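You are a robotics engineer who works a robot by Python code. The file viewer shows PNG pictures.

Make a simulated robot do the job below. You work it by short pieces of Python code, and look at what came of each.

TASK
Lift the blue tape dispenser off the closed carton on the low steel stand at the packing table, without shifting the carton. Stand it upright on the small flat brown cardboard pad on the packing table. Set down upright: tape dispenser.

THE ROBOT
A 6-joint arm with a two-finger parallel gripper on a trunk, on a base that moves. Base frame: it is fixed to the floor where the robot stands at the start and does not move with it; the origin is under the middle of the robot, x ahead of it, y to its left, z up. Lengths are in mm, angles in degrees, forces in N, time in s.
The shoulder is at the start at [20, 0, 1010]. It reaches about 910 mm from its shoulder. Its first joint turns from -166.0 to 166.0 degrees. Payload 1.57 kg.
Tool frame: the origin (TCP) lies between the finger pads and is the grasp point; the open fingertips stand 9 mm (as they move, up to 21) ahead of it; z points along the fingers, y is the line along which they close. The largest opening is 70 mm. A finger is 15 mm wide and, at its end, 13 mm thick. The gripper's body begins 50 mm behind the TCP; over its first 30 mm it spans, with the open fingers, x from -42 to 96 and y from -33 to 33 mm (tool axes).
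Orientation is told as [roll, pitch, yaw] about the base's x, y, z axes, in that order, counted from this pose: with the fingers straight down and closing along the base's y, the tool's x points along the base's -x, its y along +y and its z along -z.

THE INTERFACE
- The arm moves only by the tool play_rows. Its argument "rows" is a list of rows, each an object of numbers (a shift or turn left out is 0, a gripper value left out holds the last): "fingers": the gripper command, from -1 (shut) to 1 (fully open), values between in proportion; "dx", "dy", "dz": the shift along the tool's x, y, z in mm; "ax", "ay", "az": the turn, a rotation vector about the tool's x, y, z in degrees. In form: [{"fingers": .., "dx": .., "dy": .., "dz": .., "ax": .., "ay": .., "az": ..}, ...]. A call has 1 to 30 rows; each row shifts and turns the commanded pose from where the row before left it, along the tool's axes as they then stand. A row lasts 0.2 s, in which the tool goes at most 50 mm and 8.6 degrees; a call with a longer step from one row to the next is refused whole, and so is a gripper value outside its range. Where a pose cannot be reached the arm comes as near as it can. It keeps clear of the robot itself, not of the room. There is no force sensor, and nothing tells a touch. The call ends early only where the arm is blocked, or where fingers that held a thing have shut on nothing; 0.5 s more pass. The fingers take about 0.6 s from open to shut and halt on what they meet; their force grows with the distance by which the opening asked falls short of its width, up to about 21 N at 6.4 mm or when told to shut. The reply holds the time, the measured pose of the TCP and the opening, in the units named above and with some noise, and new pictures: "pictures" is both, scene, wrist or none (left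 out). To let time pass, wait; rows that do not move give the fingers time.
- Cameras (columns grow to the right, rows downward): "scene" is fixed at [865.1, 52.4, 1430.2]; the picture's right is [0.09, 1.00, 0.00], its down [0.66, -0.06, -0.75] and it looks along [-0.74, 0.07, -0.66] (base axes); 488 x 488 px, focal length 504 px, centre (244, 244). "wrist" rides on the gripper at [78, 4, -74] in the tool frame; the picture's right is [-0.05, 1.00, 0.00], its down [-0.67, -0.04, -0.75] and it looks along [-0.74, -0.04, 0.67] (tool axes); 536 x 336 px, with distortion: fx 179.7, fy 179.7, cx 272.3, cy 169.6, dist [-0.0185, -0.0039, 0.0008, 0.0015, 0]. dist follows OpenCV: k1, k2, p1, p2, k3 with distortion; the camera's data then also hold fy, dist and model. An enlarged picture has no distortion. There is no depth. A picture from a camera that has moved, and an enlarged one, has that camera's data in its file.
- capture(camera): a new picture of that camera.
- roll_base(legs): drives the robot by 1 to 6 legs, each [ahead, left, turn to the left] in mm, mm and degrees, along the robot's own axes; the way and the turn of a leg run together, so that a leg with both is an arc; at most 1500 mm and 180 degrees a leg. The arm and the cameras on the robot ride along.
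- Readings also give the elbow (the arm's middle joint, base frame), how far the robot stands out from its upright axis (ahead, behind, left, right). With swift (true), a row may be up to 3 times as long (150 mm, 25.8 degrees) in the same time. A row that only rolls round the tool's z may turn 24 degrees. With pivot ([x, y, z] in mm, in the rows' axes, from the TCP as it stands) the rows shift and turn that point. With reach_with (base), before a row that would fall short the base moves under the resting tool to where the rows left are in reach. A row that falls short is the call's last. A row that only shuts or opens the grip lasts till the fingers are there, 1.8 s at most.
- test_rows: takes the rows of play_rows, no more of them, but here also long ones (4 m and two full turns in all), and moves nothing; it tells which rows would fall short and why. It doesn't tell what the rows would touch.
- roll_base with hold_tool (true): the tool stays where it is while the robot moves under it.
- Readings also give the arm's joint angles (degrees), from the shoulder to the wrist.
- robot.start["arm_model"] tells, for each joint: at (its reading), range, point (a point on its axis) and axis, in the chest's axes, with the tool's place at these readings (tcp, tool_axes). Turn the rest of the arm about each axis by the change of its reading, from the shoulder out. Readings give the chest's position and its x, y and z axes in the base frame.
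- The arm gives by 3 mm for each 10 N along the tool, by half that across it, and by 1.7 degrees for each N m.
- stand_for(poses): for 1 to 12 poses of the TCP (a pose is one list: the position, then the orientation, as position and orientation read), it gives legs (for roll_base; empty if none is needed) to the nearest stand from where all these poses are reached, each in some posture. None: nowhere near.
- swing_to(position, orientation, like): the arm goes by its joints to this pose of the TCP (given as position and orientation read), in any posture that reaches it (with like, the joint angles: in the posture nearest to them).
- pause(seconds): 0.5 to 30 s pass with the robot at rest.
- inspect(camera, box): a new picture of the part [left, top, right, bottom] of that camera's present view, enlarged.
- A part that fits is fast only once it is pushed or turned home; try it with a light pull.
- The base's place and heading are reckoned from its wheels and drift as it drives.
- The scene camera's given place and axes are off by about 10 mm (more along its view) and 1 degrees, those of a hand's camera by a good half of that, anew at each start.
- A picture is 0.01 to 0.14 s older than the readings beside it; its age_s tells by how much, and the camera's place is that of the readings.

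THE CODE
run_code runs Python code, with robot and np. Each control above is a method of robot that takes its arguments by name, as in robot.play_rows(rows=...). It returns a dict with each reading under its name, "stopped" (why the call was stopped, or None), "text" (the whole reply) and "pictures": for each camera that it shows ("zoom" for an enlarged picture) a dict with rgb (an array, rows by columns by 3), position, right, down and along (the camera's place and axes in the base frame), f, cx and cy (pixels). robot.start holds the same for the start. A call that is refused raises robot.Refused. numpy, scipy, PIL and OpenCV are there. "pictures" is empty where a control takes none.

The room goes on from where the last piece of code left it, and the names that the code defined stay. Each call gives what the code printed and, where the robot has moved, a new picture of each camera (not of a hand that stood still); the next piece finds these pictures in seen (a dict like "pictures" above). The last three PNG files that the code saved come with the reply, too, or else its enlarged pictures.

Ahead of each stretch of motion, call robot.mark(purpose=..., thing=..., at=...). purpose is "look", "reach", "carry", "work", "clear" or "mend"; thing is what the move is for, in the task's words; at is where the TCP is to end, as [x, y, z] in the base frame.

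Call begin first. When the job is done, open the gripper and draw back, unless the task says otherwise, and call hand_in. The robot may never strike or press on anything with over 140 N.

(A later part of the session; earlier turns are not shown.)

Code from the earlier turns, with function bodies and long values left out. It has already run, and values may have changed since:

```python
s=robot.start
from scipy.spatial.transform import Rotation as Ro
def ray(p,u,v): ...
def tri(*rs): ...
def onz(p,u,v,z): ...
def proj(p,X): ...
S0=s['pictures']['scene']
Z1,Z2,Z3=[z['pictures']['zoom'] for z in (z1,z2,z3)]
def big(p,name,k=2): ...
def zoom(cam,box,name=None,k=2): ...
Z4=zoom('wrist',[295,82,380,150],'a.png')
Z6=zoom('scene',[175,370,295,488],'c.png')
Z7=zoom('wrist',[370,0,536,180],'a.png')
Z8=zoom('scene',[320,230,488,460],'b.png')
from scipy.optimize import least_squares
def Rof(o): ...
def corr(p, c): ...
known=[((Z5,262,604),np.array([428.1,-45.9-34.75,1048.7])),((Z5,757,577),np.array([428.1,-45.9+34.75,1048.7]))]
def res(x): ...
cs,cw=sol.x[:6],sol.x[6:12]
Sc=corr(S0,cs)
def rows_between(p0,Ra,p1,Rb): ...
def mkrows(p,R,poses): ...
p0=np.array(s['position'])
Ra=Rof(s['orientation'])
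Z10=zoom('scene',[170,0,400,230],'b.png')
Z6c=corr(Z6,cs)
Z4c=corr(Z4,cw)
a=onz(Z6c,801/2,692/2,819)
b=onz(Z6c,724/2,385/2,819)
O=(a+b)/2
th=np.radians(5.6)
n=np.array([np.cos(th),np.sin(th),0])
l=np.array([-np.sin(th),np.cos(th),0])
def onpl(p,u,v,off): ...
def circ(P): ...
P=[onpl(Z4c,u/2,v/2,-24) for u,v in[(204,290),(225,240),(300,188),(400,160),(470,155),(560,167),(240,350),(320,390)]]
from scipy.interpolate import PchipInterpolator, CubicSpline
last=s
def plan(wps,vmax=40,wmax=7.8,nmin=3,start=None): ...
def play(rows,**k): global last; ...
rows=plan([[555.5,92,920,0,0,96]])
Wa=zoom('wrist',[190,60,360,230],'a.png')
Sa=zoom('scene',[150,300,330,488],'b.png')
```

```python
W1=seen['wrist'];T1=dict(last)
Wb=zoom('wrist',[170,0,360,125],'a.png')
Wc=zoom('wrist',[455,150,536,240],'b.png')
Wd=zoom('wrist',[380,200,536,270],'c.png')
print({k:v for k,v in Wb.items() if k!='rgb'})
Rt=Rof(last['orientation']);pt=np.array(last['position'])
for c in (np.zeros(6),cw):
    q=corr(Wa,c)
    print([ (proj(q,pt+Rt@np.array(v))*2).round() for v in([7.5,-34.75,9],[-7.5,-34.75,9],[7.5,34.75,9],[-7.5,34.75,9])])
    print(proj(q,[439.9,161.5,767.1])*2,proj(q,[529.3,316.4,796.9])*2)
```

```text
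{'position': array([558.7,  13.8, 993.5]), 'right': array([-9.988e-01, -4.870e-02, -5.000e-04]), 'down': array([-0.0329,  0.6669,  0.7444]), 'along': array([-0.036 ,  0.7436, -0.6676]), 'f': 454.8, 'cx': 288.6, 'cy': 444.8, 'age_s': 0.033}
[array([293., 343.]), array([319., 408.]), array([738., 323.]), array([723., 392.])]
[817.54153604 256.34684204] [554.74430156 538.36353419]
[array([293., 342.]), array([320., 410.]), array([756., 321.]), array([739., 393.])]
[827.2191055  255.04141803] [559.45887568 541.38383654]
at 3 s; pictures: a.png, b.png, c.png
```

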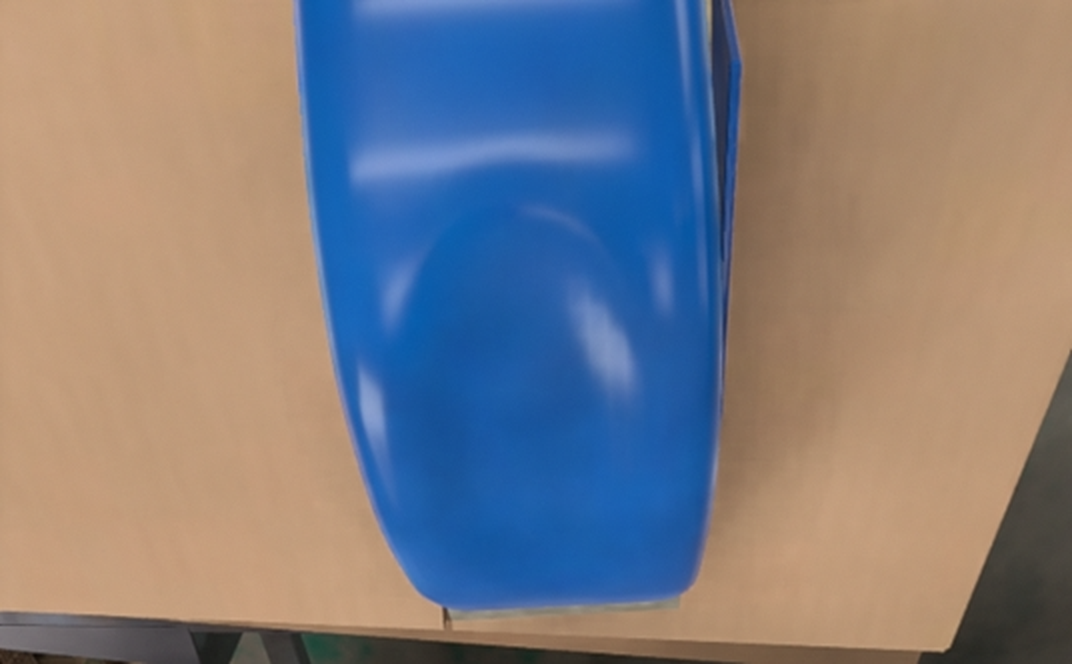

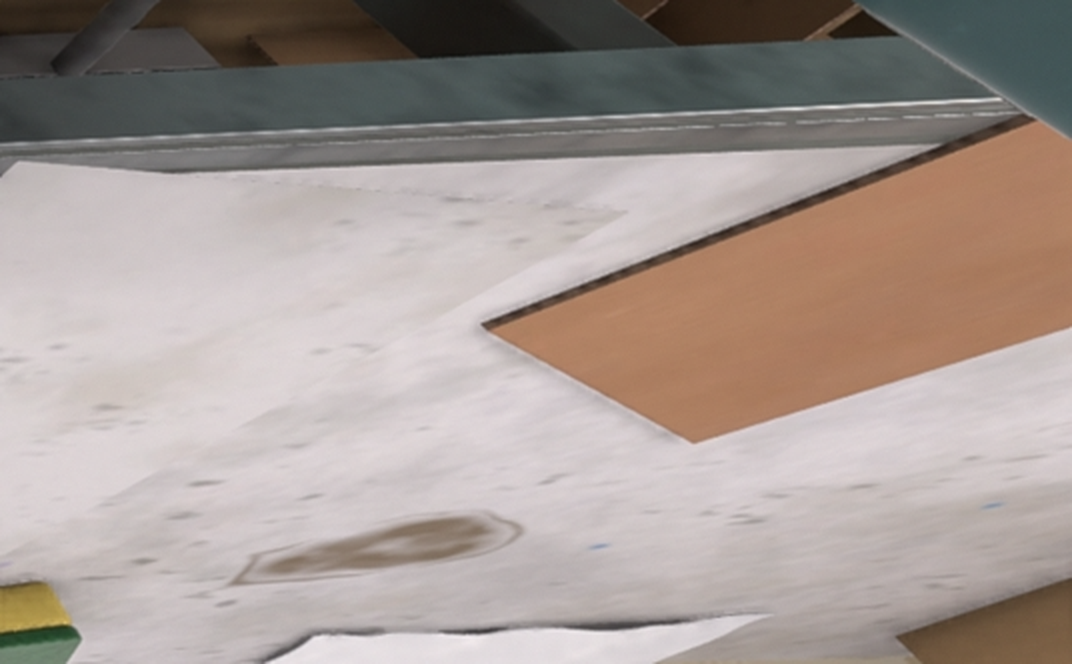

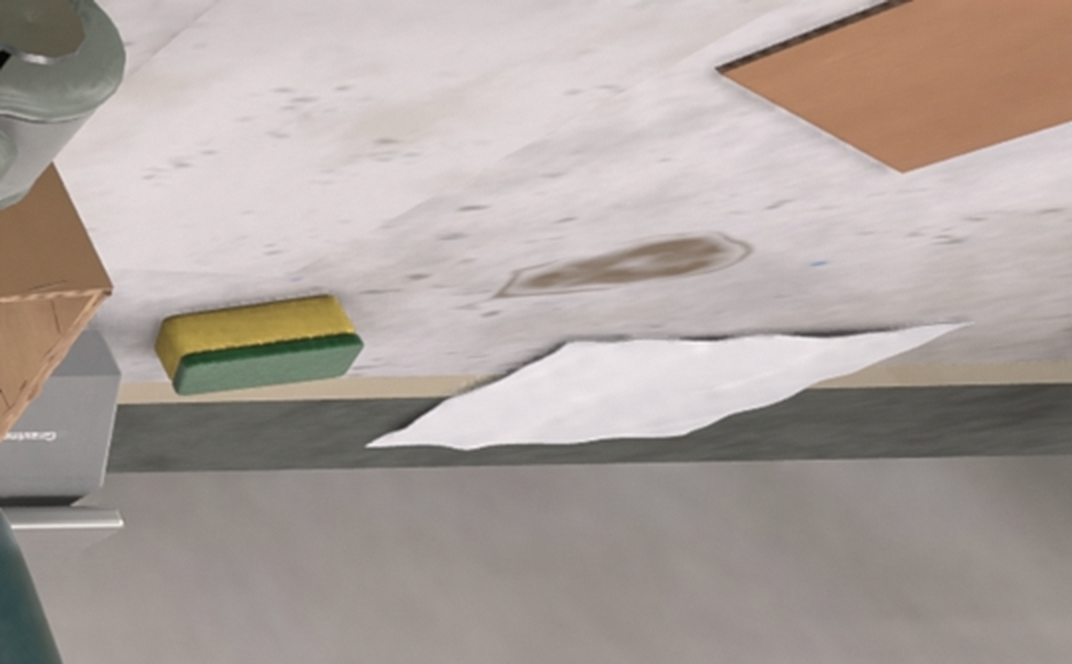

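```python
# observations: (picture, u2, v2, 's' or 'w')
pts={
'plate top':[(Z6,180,356,'s'),(Z4,371,404,'w'),(Wb,741,63,'w')],
'cover front':[(Z6,724,385,'s'),(Z4,801,222,'w')],
'metal':[(Z6,838,484,'s'),(Z4,844,106,'w')],
'blade':[(Z6,852,502,'s'),(Z4,840,82,'w')],
'carton':[(Z6,889,84,'s'),(Z7,367,208,'w'),(Wb,950,648,'w')],
'seam':[(Z1,921,874,'s'),(Z4,835,333,'w'),(Wb,446,629,'w')],
'boxtop':[(Z8,918,907,'s'),(Z7,636,601,'w')],
'pcs':[(Z8,632,779,'s'),(Z7,590,388,'w'),(Wa,548,526,'w')],
'12':[(Z8,564,656,'s'),(Z7,640,317,'w'),(Wa,628,540,'w')],
'boxfoot1':[(Z7,478,461,'w'),(Wa,390,459,'w')],
'boxtop2':[(Z8,391,207,'s'),(Wd,112,291,'w')],
'pad1':[(Z3,608,640,'s'),(Wc,489,330,'w')],
'pad2':[(Z3,694,368,'s'),(Wc,694,443,'w')],
'dot':[(Z3,894,261,'s'),(Wc,598,547,'w')],
'dot2':[(Z3,686,111,'s'),(Wc,993,506,'w')],
}
names=list(pts)
fing=[((305,323),(785,302),7.5),((332,385),(762,378),-7.5)]
def res2(x):
    C={'s':x[:6],'w':x[6:12]};r=list(x[:6]/np.array([6,6,10,.6,.6,.6]))+list(x[6:12]/np.array([3.5,3.5,6,.35,.35,.35]))
    for i,nm in enumerate(names):
        X=x[18+3*i:21+3*i]
        for p,u,v,c in pts[nm]:
            o,d=ray(corr(p,C[c]),u/2,v/2);r+=list(np.cross(X-o,d)/(0.5+0.001*np.linalg.norm(X-o)))
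    for (p,u,v),X in known:
        o,d=ray(corr(p,C['s']),u/2,v/2);r+=list(np.cross(X-o,d)/1.5)
    o,d=ray(corr(Sa,C['s']),553/2,664/2);r+=list(np.cross(pt+Rt@np.array([0,-43,8.5])-o,d)/2)
    for j,(a,b,xx) in enumerate(fing):
        F=x[12+3*j:15+3*j];r+=list((F-[xx,34.75,8])/np.array([1.5,1,2]))
        for uv,sg in((a,-1),(b,1)):
            o,d=ray(corr(Wa,C['w']),uv[0]/2,uv[1]/2);r+=list(np.cross(pt+Rt@(F*[1,sg,1])-o,d)/0.6)
    return np.array(r)
x0=np.concatenate([np.zeros(12),[7.5,35,8,-7.5,35,8]]+[tri(*[ray(p,u/2,v/2) for p,u,v,c in pts[nm]])[0] for nm in names])
sol=least_squares(res2,x0);cs,cw=sol.x[:6],sol.x[6:12]
print(cs.round(2),cw.round(2),sol.cost,sol.x[12:18].round(1))
XS=dict(zip(names,sol.x[18:].reshape(-1,3)))
for k,v in XS.items():print(k,v.round(1),(Rt.T@(v-pt)).round(1))
Z6c=corr(Z6,cs);Z4c=corr(Z4,cw);Wbc=corr(Wb,cw)
zc=XS['cover front'][2]
a=onz(Z6c,801/2,692/2,zc);b=onz(Z6c,724/2,385/2,zc);print(a,b,np.degrees(np.arctan2(*(a-b)[[1,0]])),np.linalg.norm(a-b));O=(a+b)/2
dz=zc-819
for (u1,v1),(u2,v2),z in [((298,60),(712,50),862),((313,230),(722,215),862),((348,420),(722,400),855),((385,530),(710,515),843)]:
    a=Rt.T@(onz(Wbc,u1/2,v1/2,z+dz)-pt);b=Rt.T@(onz(Wbc,u2/2,v2/2,z+dz)-pt);print(a.round(1),b.round(1),((a+b)/2).round(1))
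print('far plate',[onpl(Z6c,u/2,v/2,27).tolist() for u,v in[(598,640),(596,800),(752,792),(772,706),(716,660)]],O)
PAD=np.array([onz(corr(Z3,cs),u,v,XS['pad1'][2]) for u,v in [(170,153),(347,184),(304,320),(109,283)]]);print(PAD,PAD.mean(0))
```

```text
[  4.54  -3.6  -21.22  -0.77   0.45  -0.16] [-4.36  2.63  4.61 -0.01  0.14 -0.06] 18.86186012045603 [ 8.  35.3  7.8 -6.8 35.1  8.5]
plate top [543.4  32.2 853.6] [57.8 19.5 65.6]
cover front [533.6 121.2 812.4] [-31.7  20.2 106.9]
metal [531.1 143.4 770.4] [-53.9  20.6 148.9]
blade [530.2 146.  761.1] [-56.5  21.2 158.2]
carton [444.3 166.6 758.2] [-85.8 104.6 160.8]
seam [592.9 166.8 759.8] [-70.8 -43.3 159.8]
boxtop [628.2 355.6 880.6] [-255.1  -98.2   39.5]
pcs [535.9 327.  786.3] [-236.1   -3.1  133.4]
12 [494.2 316.3 797.4] [-229.7   39.4  122.2]
boxfoot1 [630.5 357.2 718.6] [-256.2 -100.1  201.5]
boxtop2 [355.9 276.8 881.1] [-204.8  180.8   37.9]
pad1 [-67.2 393.1 725.3] [-363.7  590.1  192.6]
pad2 [-246.5  473.4  725.9] [-462.   760.2  191.6]
dot [-327.4  583.7  723.3] [-580.   829.4  194.1]
dot2 [-466.8  528.5  723.9] [-539.4  973.7  192.9]
[586.7 127.  812.4] [533.5 121.5 812.4] 5.902466658602501 53.483548872527194
[ 60.6 -30.3  63.9] [59.  15.9 63.7] [59.8 -7.2 63.8]
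[ 44.9 -32.8  63.9] [43.8 18.  63.8] [44.4 -7.4 63.8]
[ 19.9 -35.7  71. ] [19.9 20.4 70.8] [19.9 -7.7 70.9]
[ -3.3 -36.6  83. ] [-3.5 21.1 82.8] [-3.4 -7.7 82.9]
far plate [[-33.1, 843.7], [-32.7, 788.6], [-6.6, 780.3], [-4.5, 810.1], [-14.3, 829.6]] [560.1  124.25 812.4 ]
[[-307.9  337.4  725.3]
 [-247.5  473.7  725.3]
 [ -67.3  393.   725.3]
 [-126.2  257.   725.3]] [-187.225  365.275  725.3  ]
at 3 s; pictures: none, as the robot has not moved
```

```python
g=pt+Rt@np.array([-3,-7.2,0]);print(g)
robot.mark(purpose='reach',thing='blue tape dispenser',at=[float(g[0]),float(g[1]),829])
play(plan([[g[0],g[1],875,0,0,96],[g[0],g[1],829,0,0,96]],vmax=20))
We=zoom('wrist',[170,70,380,250],'a.png')
Sb=zoom('scene',[170,360,300,488],'b.png')
```

```text
[563.45344402  95.32416203 919.33036864]
None time_s: 5.8
position: [561.3, 93.3, 830.3]
orientation: [0.3, 0.0, 95.9]
gripper_width: 69.5
joint angles: [-9.7, 42.3, 0.0, 93.2, 0.0, 44.7, -86.2]
elbow: [285.6, 45.6, 1251.8]
joints allow a turn about the tool's z of: [250.0, -80.0]
robot x, y, heading: [1.3, 0.9, -0.2]
stands out: [616.0, 372.0, 343.0, 322.0]
chest position: [1.6, 0.6, 1008.4]
chest axes: [[1.0, 0.0, -0.0016], [0.0, 1.0, -0.0011], [0.0016, 0.0011, 1.0]]
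at 6 s; pictures: scene, wrist, a.png, b.png
```

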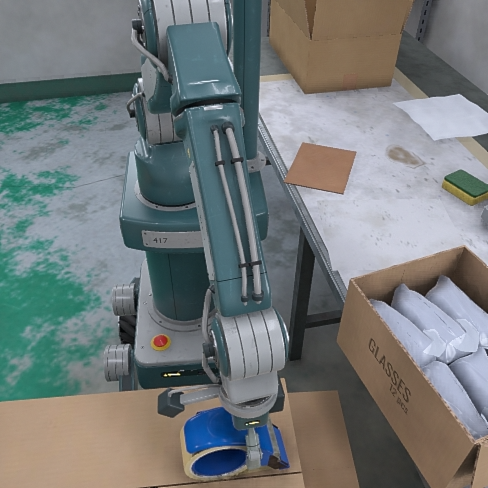

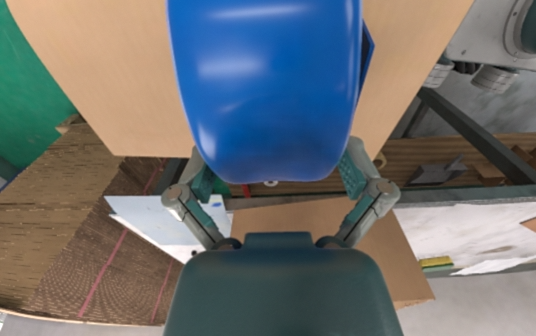

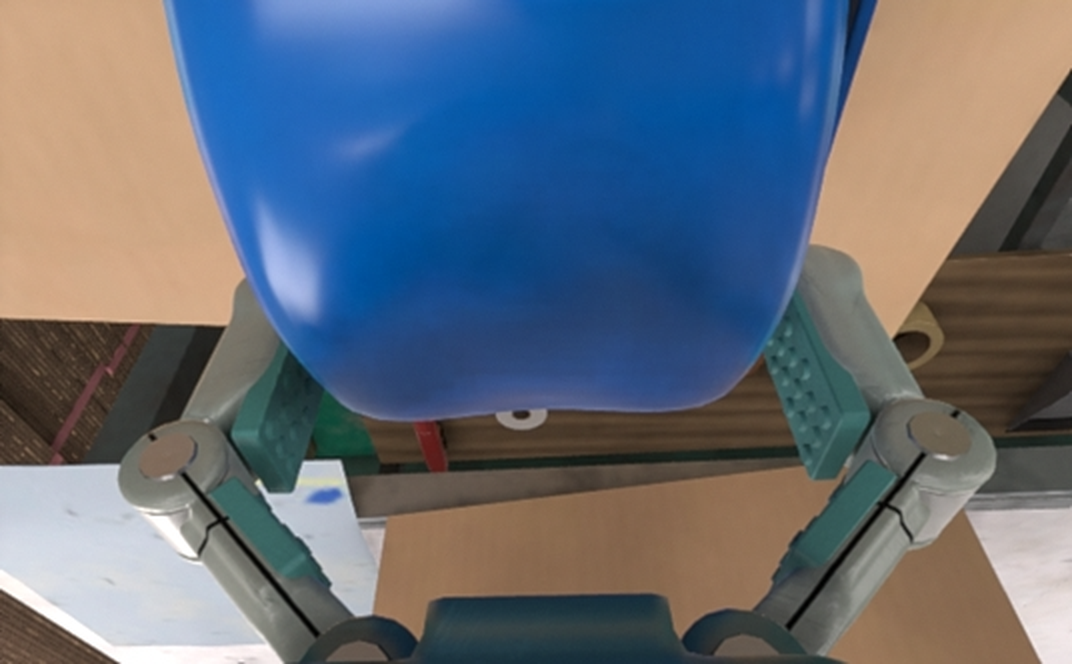

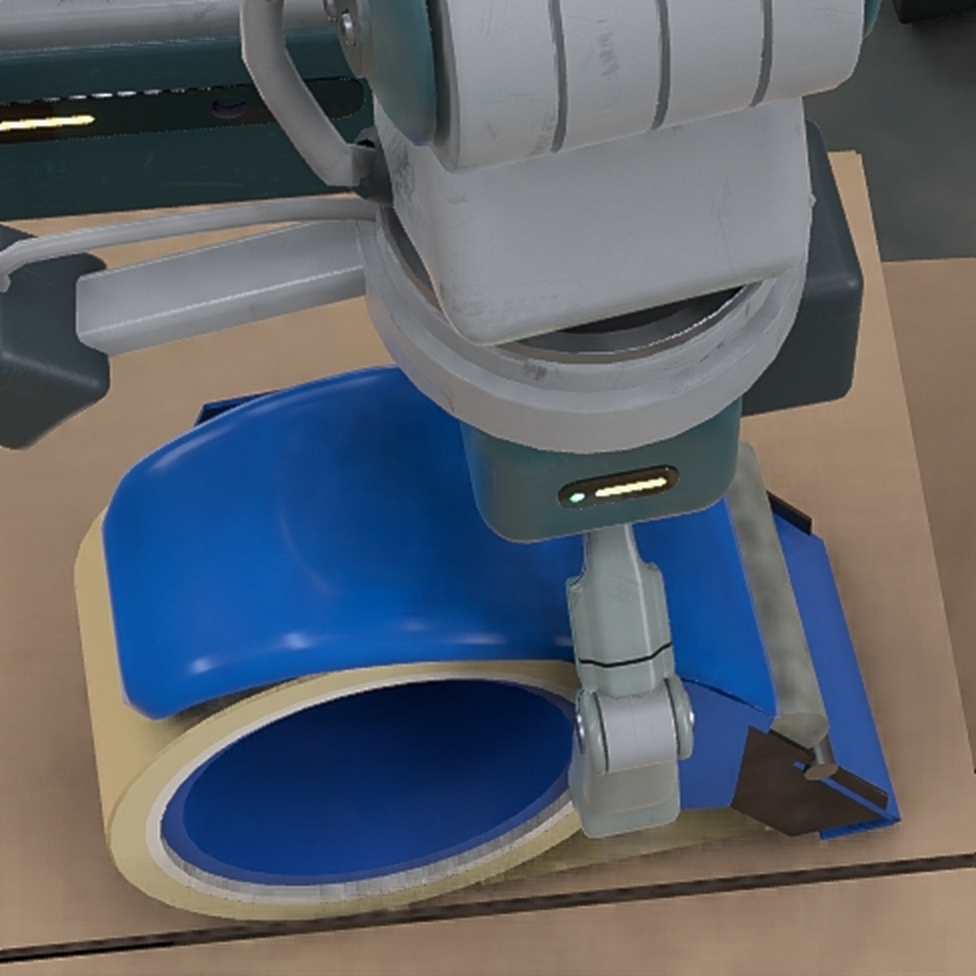

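```python
T2=dict(last)
robot.mark(purpose='reach',thing='blue tape dispenser',at=[561.3,93.3,830])
play([{'fingers':-1}])
TG=dict(last)
Wf=zoom('wrist',[150,0,400,250],'a.png')
Sc2=zoom('scene',[170,360,300,488],'b.png')
```

```text
None time_s: 6.9
position: [562.3, 94.9, 832.0]
orientation: [0.3, 0.2, 95.9]
gripper_width: 55.1
joint angles: [-9.8, 42.2, 0.0, 93.2, -0.1, 44.8, -86.0]
elbow: [288.5, 44.6, 1253.8]
joints allow a turn about the tool's z of: [250.0, -80.0]
robot x, y, heading: [1.3, 0.9, -0.2]
stands out: [616.0, 372.0, 343.0, 322.0]
chest position: [1.6, 0.6, 1008.4]
chest axes: [[1.0, 0.0, -0.0015], [0.0, 1.0, -0.0011], [0.0015, 0.0011, 1.0]]
at 7 s; pictures: scene, wrist, a.png, b.png
```

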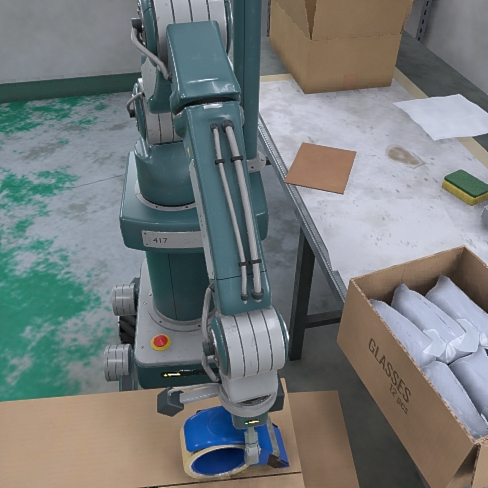

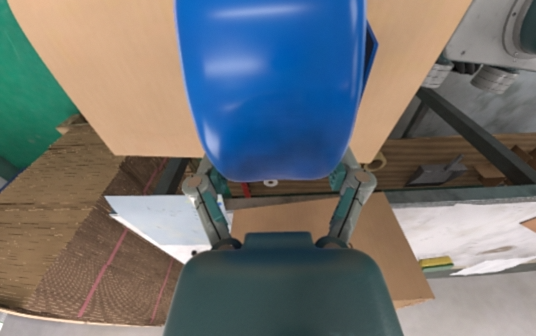

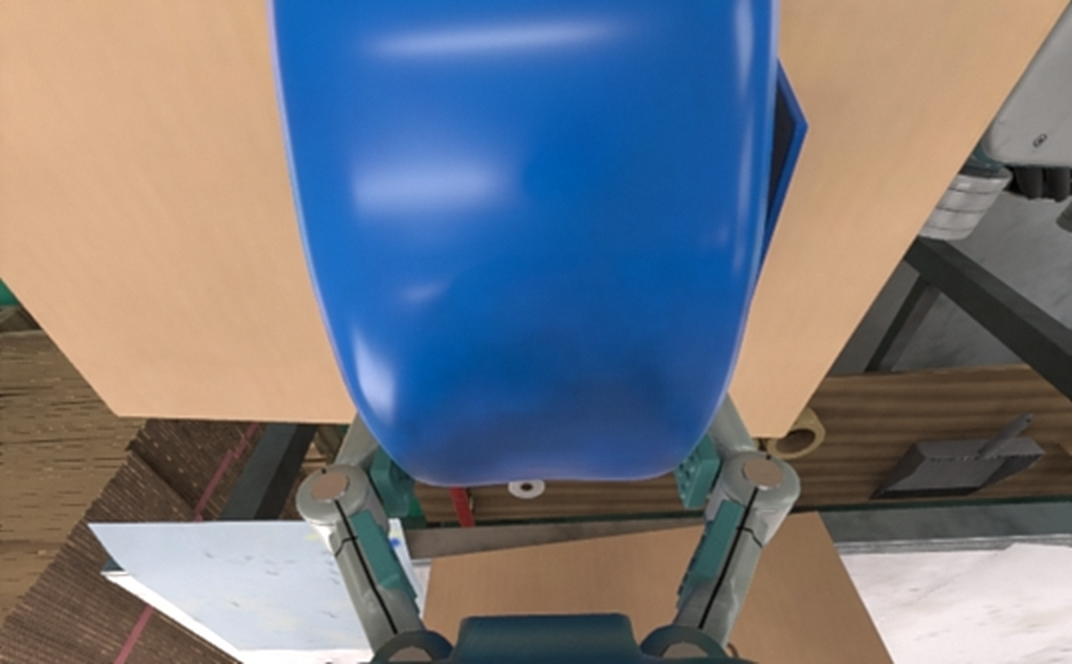

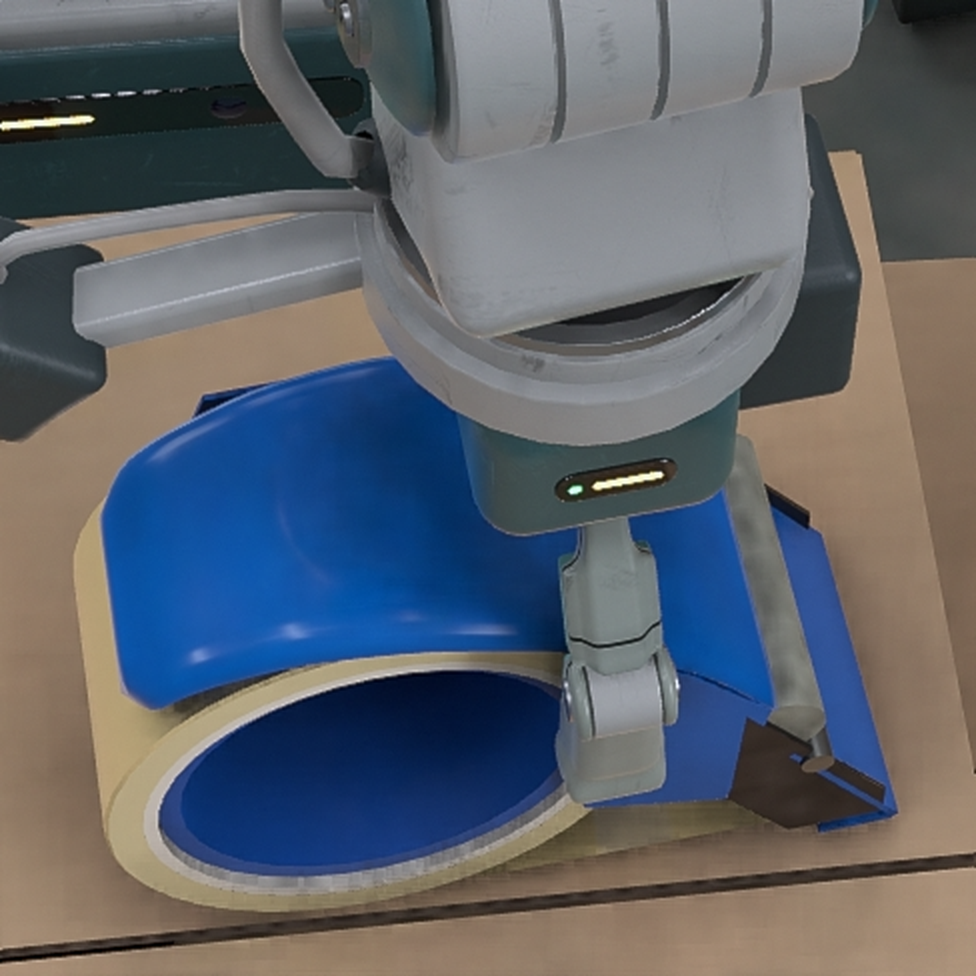

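```python
robot.mark(purpose='carry',thing='blue tape dispenser',at=[490,115,920])
st={'position':[562.0,94.3,830.0],'orientation':[0.3,0.1,95.9]}
play(plan([[562,94.3,865,0,0,96],[490,115,920,0,0,100]],vmax=30,start=st))
Wg=zoom('wrist',[150,0,400,250],'a.png')
Sd=zoom('scene',[170,290,340,460],'b.png')
```

```text
None time_s: 8.7
position: [487.8, 114.4, 919.7]
orientation: [-0.4, 0.2, 100.1]
gripper_width: 55.1
joint angles: [-13.7, 24.9, 0.0, 106.7, -0.4, 48.0, -86.1]
elbow: [201.2, 41.8, 1322.1]
joints allow a turn about the tool's z of: [260.0, -80.0]
robot x, y, heading: [1.3, 0.9, -0.2]
stands out: [542.0, 372.0, 344.0, 322.0]
chest position: [1.4, 0.7, 1008.4]
chest axes: [[1.0, 0.0, -0.0014], [0.0, 1.0, -0.0012], [0.0014, 0.0012, 1.0]]
at 9 s; pictures: scene, wrist, a.png, b.png
```

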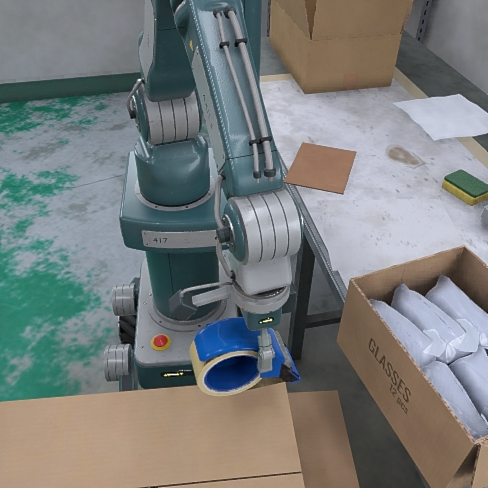

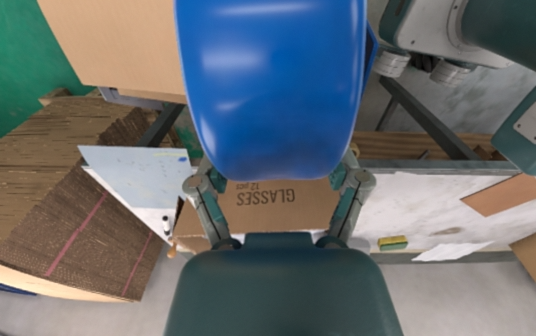

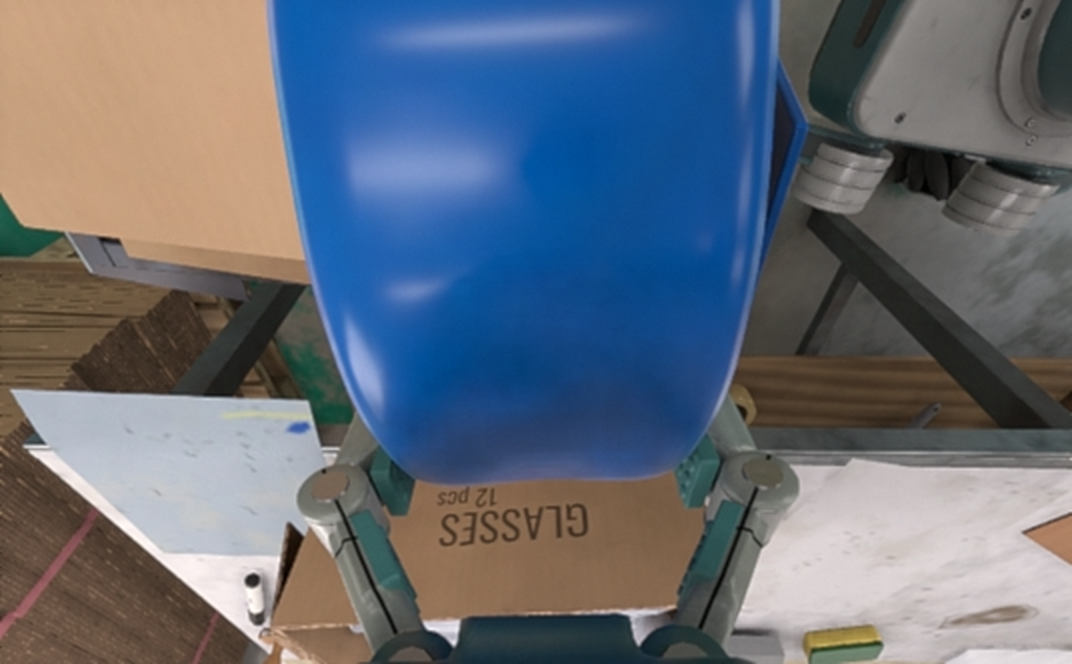

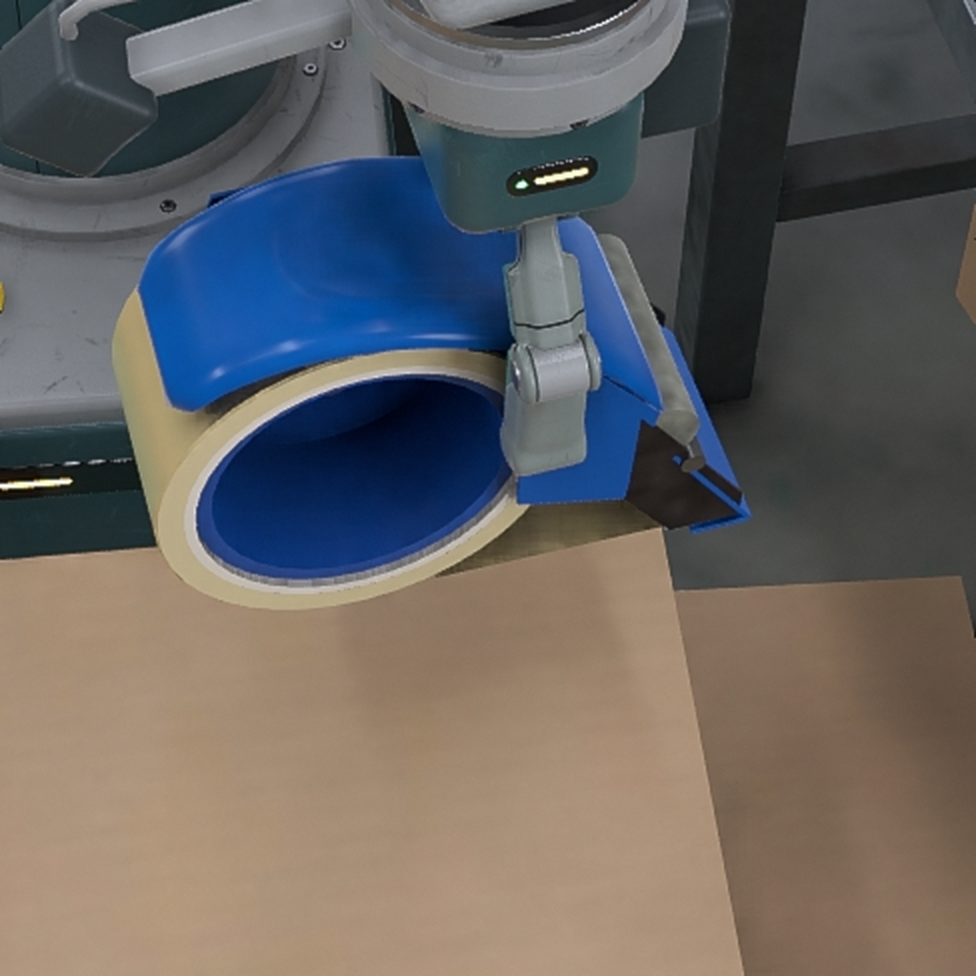

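```python
Wh=zoom('wrist',[440,160,536,250],'a.png')
T3=dict(last)
robot.mark(purpose='carry',thing='blue tape dispenser',at=[108,39,920])
last=robot.roll_base(legs=[[-380,-75,0]]);print(last['stopped'],last['text'])
```

```text
None time_s: 11.2
position: [113.5, 41.5, 919.9]
orientation: [-0.3, 0.3, 100.2]
gripper_width: 55.1
joint angles: [-13.7, 25.0, 0.0, 106.5, -0.3, 48.1, -86.1]
elbow: [-170.5, -31.7, 1322.3]
robot x, y, heading: [-376.7, -73.7, 0.2]
stands out: [542.0, 371.0, 343.0, 319.0]
chest position: [-374.0, -72.2, 1008.3]
chest axes: [[1.0, 0.0014, -0.0014], [-0.0014, 1.0, -0.0011], [0.0014, 0.0011, 1.0]]
at 11 s; pictures: scene, wrist, a.png
```

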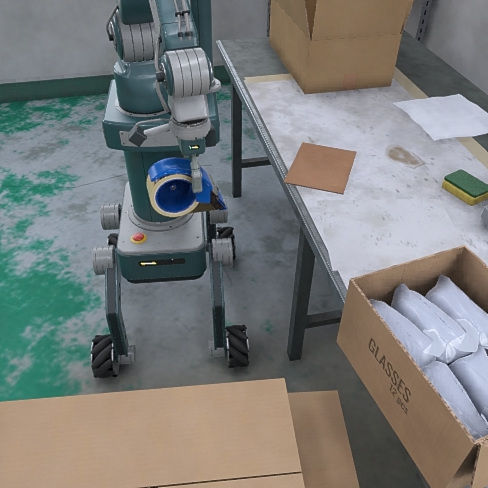

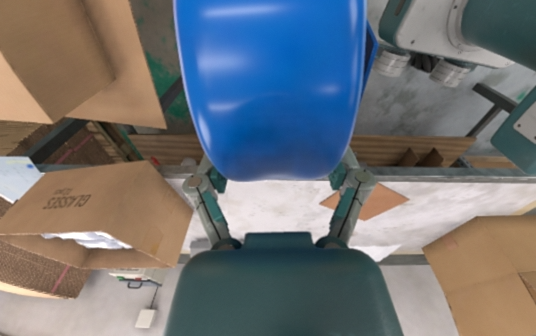

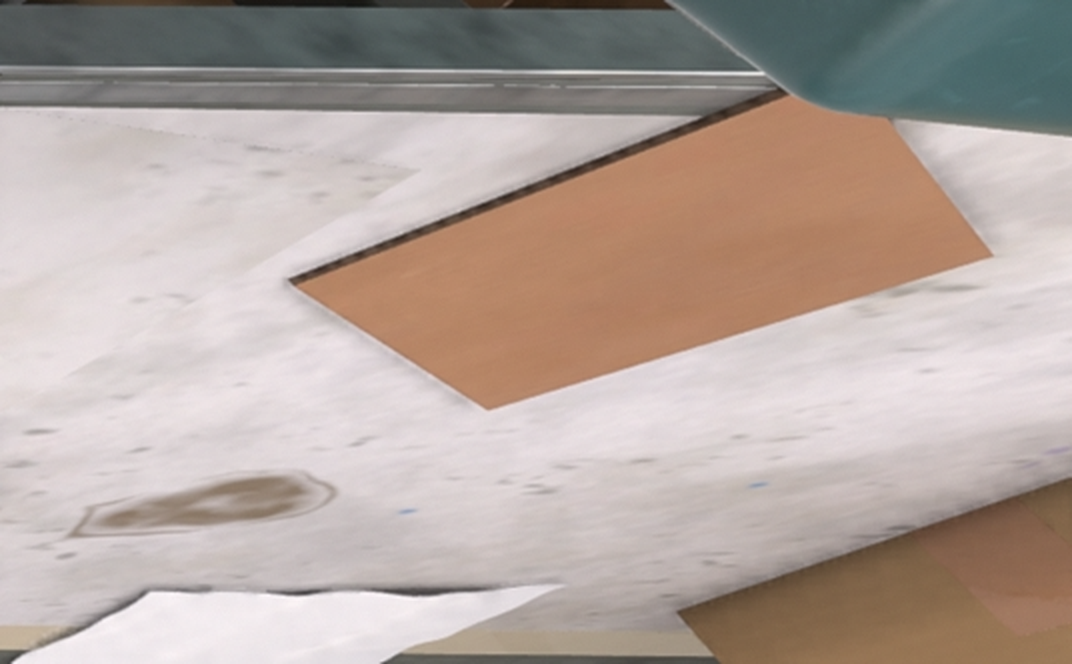

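```python
T4=dict(last)
Wi=zoom('wrist',[305,160,435,255],'a.png')
Se=zoom('scene',[135,125,240,230],'b.png')
Wj=zoom('wrist',[0,130,210,290],'c.png')
print([ (proj(corr(Wi,cw),X)*2).round() for X in PAD])
```

```text
[array([827., 280.]), array([506., 425.]), array([195., 310.]), array([498., 112.])]
at 11 s; pictures: a.png, b.png, c.png
```

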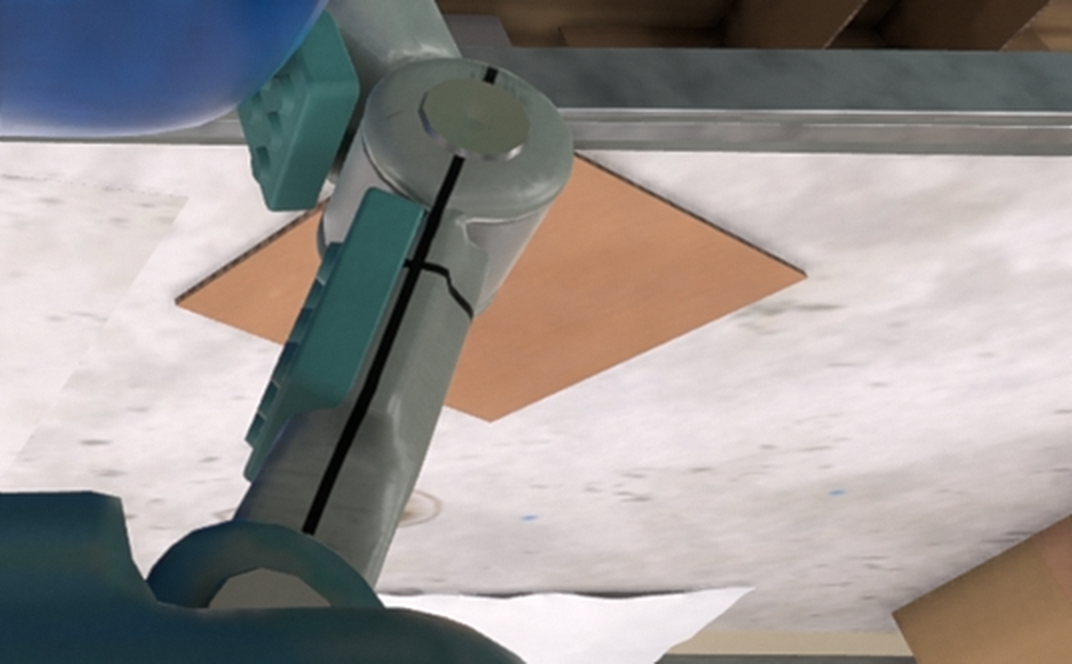

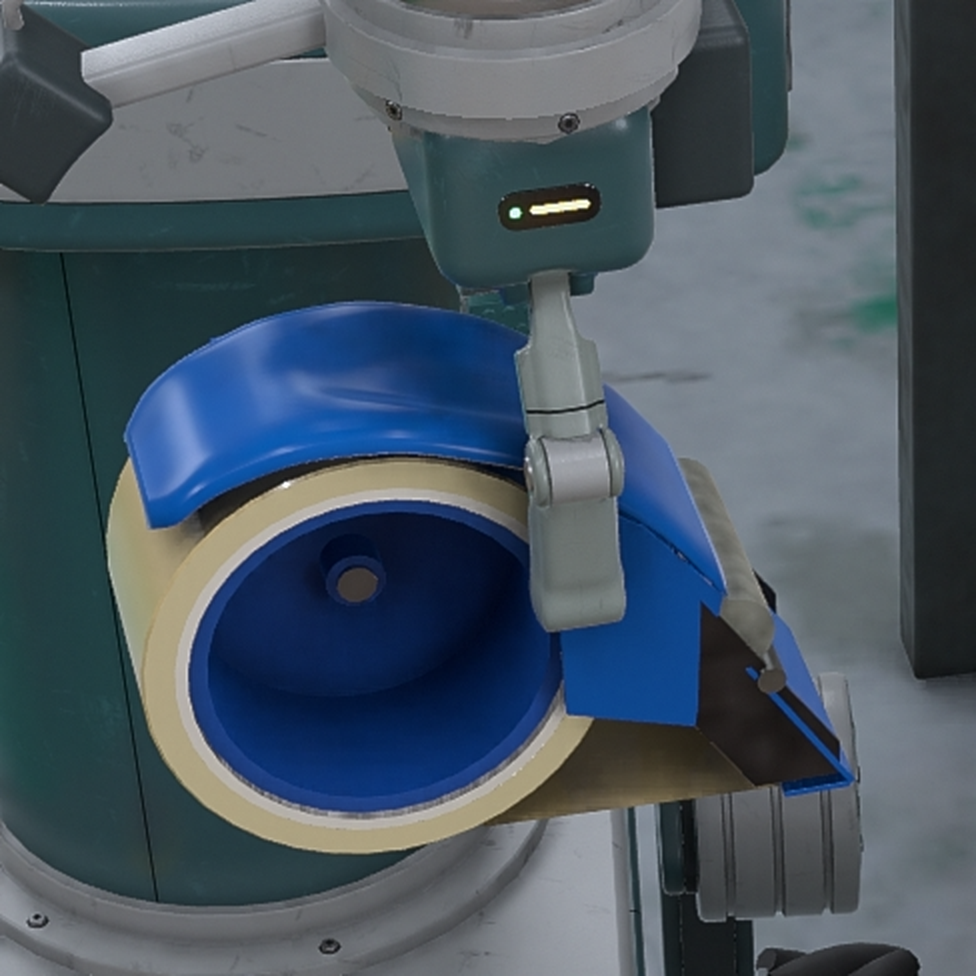

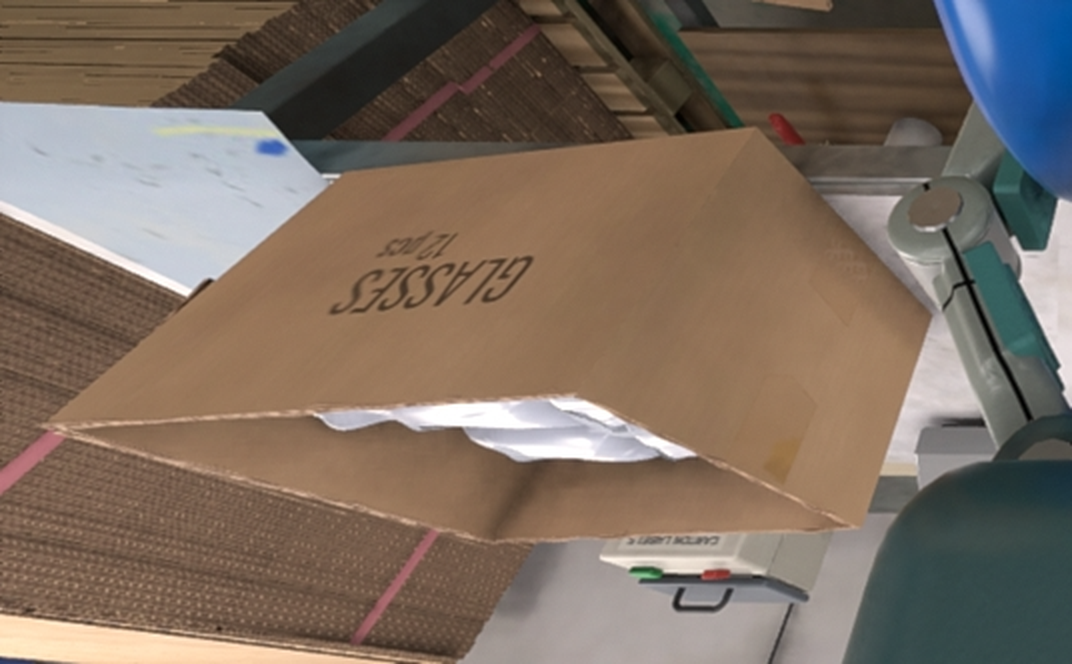

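```python
grp={id(p):g_ for g_,ps in enumerate([[Z4,Z7,Z2],[Wa,Wb,Wc,Wd],[We],[Wf],[Wg,Wh],[Wi,Wj]]) for p in ps}
TT=[s,T1,T2,TG,T3,T4];moved=[0,0,0,0,0,1]
P2={k:list(v) for k,v in pts.items()}
P2['pad1']+=[(Wh,296,287,'w'),(Wi,176,304,'w')]
P2['pad2']+=[(Wh,488,410,'w'),(Wi,491,422,'w')]
P2['pad3']=[(Z3,340,307,'s'),(Wh,994,256,'w'),(Wi,806,277,'w')]
P2['dot']+=[(Wh,407,511,'w'),(Wi,529,518,'w')]
P2['dot2']+=[(Wh,758,485,'w'),(Wi,837,492,'w')]
P2['bigbox']=[(Z10,573,399,'s'),(Wc,897,635,'w'),(Wh,678,611,'w'),(Wi,892,613,'w')]
P2['boxfoot1']+=[(Wj,343,172,'w'),(We,386,516,'w')]
P2['boxfoot2']=[(Z8,333,470,'s'),(Wj,757,127,'w'),(Wf,817,512,'w')]
P2['boxtop']+=[(Wj,46,424,'w')]
P2['boxtop2']+=[(Wj,577,394,'w')]
P2['boxtop3']=[(Z8,877,65,'s'),(Wj,862,527,'w')]
P2['carton']+=[(Wf,785,438,'w')]
P2['carton2']=[(Wa,32,213,'w'),(Wf,117,415,'w')]
led=[(Sa,510,394,1),(Sb,577,497,2),(Sc2,575,490,3),(Sd,523,184,4),(Se,515,213,5)]
def drift(X,d,isvec=False):
    Rz=Ro.from_euler('z',d[2],degrees=True).as_matrix();c=np.array([-376,-73,0.])
    return Rz@X if isvec else Rz@(X-c)+c+[d[0],d[1],0]
def solve():
    nm2=list(P2);G=len(TT);o0=24+6*G
    def f(x):
        C={'s':x[:6],'w':x[6:12]};D=x[18:21];L=x[21:24];N=x[24:o0].reshape(G,6)
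        r=list(x[:6]/np.array([7,7,14,.6,.6,.6]))+list(x[6:12]/np.array([4,4,7,.35,.35,.35]))+list(D/np.array([6,6,.6]))+list((N/np.array([.8,.8,.8,.15,.15,.15])).ravel())
        for i,nm in enumerate(nm2):
            X=x[o0+3*i:o0+3+3*i]
            for p,u,v,c in P2[nm]:
                cc=C[c]+(N[grp[id(p)]] if c=='w' else 0)
                o,d=ray(corr(p,cc),u/2,v/2)
                if c=='w' and moved[grp[id(p)]]: o,d=drift(o,D),drift(d,D,True)
                r+=list(np.cross(X-o,d)/(0.4+0.001*np.linalg.norm(X-o)))
        z=lambda k:x[o0+3*nm2.index(k)+2]
        r+=[(z('pad1')-z('pad2'))/.4,(z('pad3')-z('pad2'))/.4,(z('dot')-z('dot2'))/.4,(z('dot')-z('bigbox'))/1,(z('dot')-z('boxfoot1'))/1,(z('dot')-z('boxfoot2'))/1,(z('carton')-z('carton2'))/1,(z('carton')-z('seam'))/1]
        for (p,u,v),X in known:
            o,d=ray(corr(p,C['s']),u/2,v/2);r+=list(np.cross(X-o,d)/1.5)
        for p,u,v,k in led:
            X=np.array(TT[k]['position'])+Rof(TT[k]['orientation'])@L
            if moved[k]:X=drift(X,D)
            o,d=ray(corr(p,C['s']),u/2,v/2);r+=list(np.cross(X-o,d)/1.0)
        for j,(a,b,xx) in enumerate(fing):
            F=x[12+3*j:15+3*j];r+=list((F-[xx,34.75,8])/np.array([1.5,1,2]))
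            for uv,sg in((a,-1),(b,1)):
                o,d=ray(corr(Wa,C['w']),uv[0]/2,uv[1]/2);r+=list(np.cross(pt+Rt@(F*[1,sg,1])-o,d)/0.8)
        return np.array(r)
    x0=np.concatenate([cs,cw,[7.5,35,8,-7.5,35,8],np.zeros(3),[8,-32,-60],np.zeros(6*G)]+[tri(*[ray(p,u/2,v/2) for p,u,v,c in P2[nm]])[0] for nm in nm2])
    so=least_squares(f,x0,loss='soft_l1',f_scale=2,max_nfev=15)
    x=so.x;print(so.cost,x[:6].round(2),x[6:12].round(2),x[18:21].round(2),x[21:24].round(1))
    XX=dict(zip(nm2,x[o0:].reshape(-1,3)))
    for k,v in XX.items():print(k,v.round(1))
    return x,XX
xx,XX=solve()
```

```text
826.9235971151858 [ 1.48 -4.81 -3.54 -0.83  0.31 -0.53] [-3.98  3.46  1.18 -0.43  0.33 -0.6 ] [-0.26 -0.44 -0.1 ] [  9.2 -27.7 -71.9]
plate top [542.1  29.9 861.2]
cover front [533.8 117.9 818.1]
metal [531.3 139.2 777.2]
blade [530.6 141.7 767.8]
carton [444.7 160.7 767.4]
seam [589.4 161.8 768.9]
boxtop [623.4 345.2 886.9]
pcs [532.5 316.  796.7]
12 [491.9 305.6 806.8]
boxfoot1 [624.3 343.9 733.1]
boxtop2 [355.9 267.6 886.5]
pad1 [-55.9 377.8 734.7]
pad2 [-232.5  455.2  734.6]
dot [-313.7  562.6  732. ]
dot2 [-450.7  508.3  731.9]
pad3 [-288.4  322.1  734.6]
bigbox [-247.8  391.8  831.7]
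boxfoot2 [356.1 267.7 731.5]
boxtop3 [297.1 474.9 885.8]
carton2 [732.6 163.4 769.2]
at 11 s; pictures: none, as the robot has not moved
```

```python
P2['bigbox'][0]=(Z10,937,365,'s')
xx,XX=solve()
cs,cw,D=xx[:6],xx[6:12],xx[18:21]
def undrift(X):
    Rz=Ro.from_euler('z',D[2],degrees=True).as_matrix();c=np.array([-376,-73,0.])
    return Rz.T@(X-c-[D[0],D[1],0])+c
p1,p2,p3=[undrift(XX[k]) for k in('pad1','pad2','pad3')]
pc=(p1+p3)/2;u=(p2-p1)/np.linalg.norm(p2-p1);yaw=np.degrees(np.arctan2(u[1],u[0]))
zc=np.mean([XX[k][2] for k in('carton','carton2','seam')])
print(pc,yaw,np.linalg.norm(p2-p1),np.linalg.norm(p3-p2),zc,'TCP z at touch',832-zc+pc[2])
tgt=pc+16*u;print(tgt)
rows=plan([[10,230,905,0,0,128],[tgt[0],tgt[1],850,0,0,yaw]],vmax=42)
print(len(rows),robot.test_rows(rows=rows+[{'dz':55}])['text'])
```

```text
194.64164288769507 [  5.3   -3.56 -13.33  -0.54  -0.11   0.2 ] [-3.09  2.82  0.54 -0.1   0.24 -0.28] [-0.8  -0.69  0.  ] [ 10.3 -22.8 -66.7]
plate top [539.1  28.  860.9]
cover front [525.9 113.4 824.8]
metal [523.1 134.2 785.1]
blade [522.3 136.6 776.2]
carton [441.7 159.8 765.1]
seam [586.1 157.5 771.1]
boxtop [618.1 339.6 887.2]
pcs [530.7 312.3 797.1]
12 [490.3 302.3 807.2]
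boxfoot1 [625.1 345.4 727.6]
boxtop2 [354.7 266.2 885.6]
pad1 [-57.5 377.8 734.4]
pad2 [-234.6  456.7  734.5]
dot [-315.2  564.5  730.7]
dot2 [-455.7  512.6  730.7]
pad3 [-292.3  323.3  734.5]
bigbox [-614.9  669.7  731.4]
boxfoot2 [354.2 264.7 730.3]
boxtop3 [294.2 466.7 885.6]
carton2 [736.7 165.6 760. ]
[-174.09756177  351.20534278  734.47268166] 155.9910483507369 193.93716816990425 145.33944274781894 765.3836359438387 TCP z at touch 801.0890457112329
[-188.71327213  357.71541263  734.47375315]
13 every row is in reach
at 11 s; pictures: scene, wrist
```

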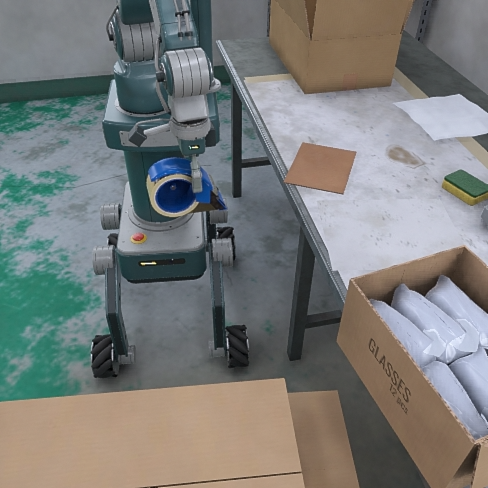

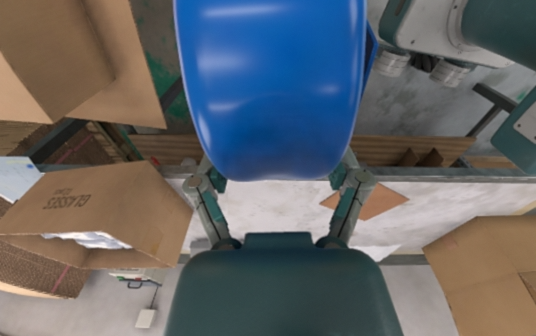

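```python
_ls=least_squares
def least_squares(f,x0,**k):
    global SO
    SO=_ls(f,x0,x_scale='jac',max_nfev=20);return SO
xx,XX=solve()
least_squares=_ls
r=SO.fun;i=15+36
for nm in P2:
    print(nm,[round(float(np.linalg.norm(r[i+3*j:i+3*j+3])),1) for j in range(len(P2[nm]))],end='; ');i+=3*len(P2[nm])
print(r[i:].round(1))
cs,cw,D=xx[:6],xx[6:12],xx[18:21]
p1,p2,p3=[undrift(XX[k]) for k in('pad1','pad2','pad3')]
pc=(p1+p3)/2;u=(p2-p1)/np.linalg.norm(p2-p1);yaw=np.degrees(np.arctan2(u[1],u[0]))
zc=np.mean([XX[k][2] for k in('carton','carton2','seam')])
print(pc,yaw,np.linalg.norm(p2-p1),np.linalg.norm(p3-p2),zc,'TCP z at touch',832-zc+pc[2])
tgt=pc+16*u;print(tgt)
```

```text
23.681220341875317 [  5.33  -3.27 -23.82  -0.76   0.43  -0.08] [-4.14  2.51  4.94 -0.06  0.08 -0.15] [-7.4  -0.59  0.14] [  6.5 -31.5 -75.1]
plate top [543.8  32.3 853.1]
cover front [534.4 121.7 811.6]
metal [531.9 143.9 769.5]
blade [531.  146.4 760.2]
carton [445.  166.8 758. ]
seam [593.7 167.5 758.3]
boxtop [629.7 356.8 878.8]
pcs [536.5 327.8 785.3]
12 [494.8 317.  796.5]
boxfoot1 [631.  356.3 719.3]
boxtop2 [354.7 278.6 879.1]
pad1 [-68.9 394.9 722.8]
pad2 [-250.6  476.2  722.7]
dot [-334.6  588.4  719.2]
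dot2 [-476.4  533.4  719.2]
pad3 [-310.   339.5  722.7]
bigbox [-642.2  696.5  719.2]
boxfoot2 [354.6 278.2 719.3]
boxtop3 [294.8 491.2 878.1]
carton2 [741.3 168.  757.9]
plate top [0.3, 0.4, 0.1]; cover front [0.2, 0.1]; metal [0.1, 0.1]; blade [0.5, 0.4]; carton [0.5, 0.6, 0.5, 0.7]; seam [0.4, 0.4, 0.4]; boxtop [0.6, 1.2, 0.8]; pcs [0.6, 1.8, 1.8]; 12 [0.8, 2.2, 2.2]; boxfoot1 [0.5, 0.7, 0.7, 0.3]; boxtop2 [0.2, 0.4, 0.3]; pad1 [0.5, 0.1, 0.4, 0.4]; pad2 [0.2, 0.2, 0.3, 0.1]; dot [0.2, 0.2, 0.3, 0.2]; dot2 [0.3, 0.1, 0.1, 0.3]; pad3 [0.5, 0.1, 0.2]; bigbox [0.4, 0.3, 0.2, 0.3]; boxfoot2 [0.5, 0.2, 0.2]; boxtop3 [0.3, 0.2]; carton2 [0.3, 0.4]; [ 0.1  0.   0.1  0.  -0.1 -0.1  0.2 -0.2 -0.5  0.   0.5  0.1 -0.3 -0.1
 -0.1  0.3  0.1  0.9 -0.6 -0.5 -1.   0.5  0.6  0.5 -0.1 -0.4 -0.2 -0.1
  0.3  0.3  0.4 -0.   0.   0.2  0.2 -0.2  0.5  0.4  0.4  0.3  0.3 -1.1
  0.3 -0.   0.7  0.6  0.2]
[-180.98981093  367.28860209  722.74158849] 155.73905609397127 199.09677029898478 149.132101900289 758.0604766002033 TCP z at touch 796.6811118890176
[-195.576748    373.86288999  722.73925899]
at 11 s; pictures: none, as the robot has not moved
```

```python
rows=plan([[5,235,900,0,0,128],[tgt[0],tgt[1],832,0,0,yaw]],vmax=42)
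print(robot.test_rows(rows=rows+[{'dz':40}])['text'])
robot.mark(purpose='carry',thing='blue tape dispenser',at=[float(tgt[0]),float(tgt[1]),796])
play(rows)
T5=dict(last)
Sf=zoom('scene',[270,95,380,205],'a.png')
Wk=robot.capture(camera='wrist')['pictures']['wrist'];big(Wk,'b.png')
p4=p1+p3-p2
print([(proj(corr(Wk,cw),X)*2).round() for X in(p1,p2,p3,p4)])
```

```text
every row is in reach
None time_s: 15.0
position: [-194.0, 375.9, 832.8]
orientation: [0.3, 0.1, 155.7]
gripper_width: 55.1
joint angles: [-70.2, 33.3, 0.0, 110.3, -0.2, 36.4, -85.2]
elbow: [-277.4, 141.4, 1293.4]
joints allow a turn about the tool's z of: [250.0, -80.0]
robot x, y, heading: [-376.9, -74.0, 0.2]
stands out: [365.0, 370.0, 506.0, 319.0]
chest position: [-374.7, -70.8, 1009.3]
chest axes: [[1.0, 0.0015, -0.0006], [-0.0015, 1.0, -0.0028], [0.0006, 0.0028, 1.0]]
[array([ 291., -203.]), array([447., 296.]), array([671., 285.]), array([ 800., -244.])]
at 15 s; pictures: scene, wrist, a.png, b.png
```

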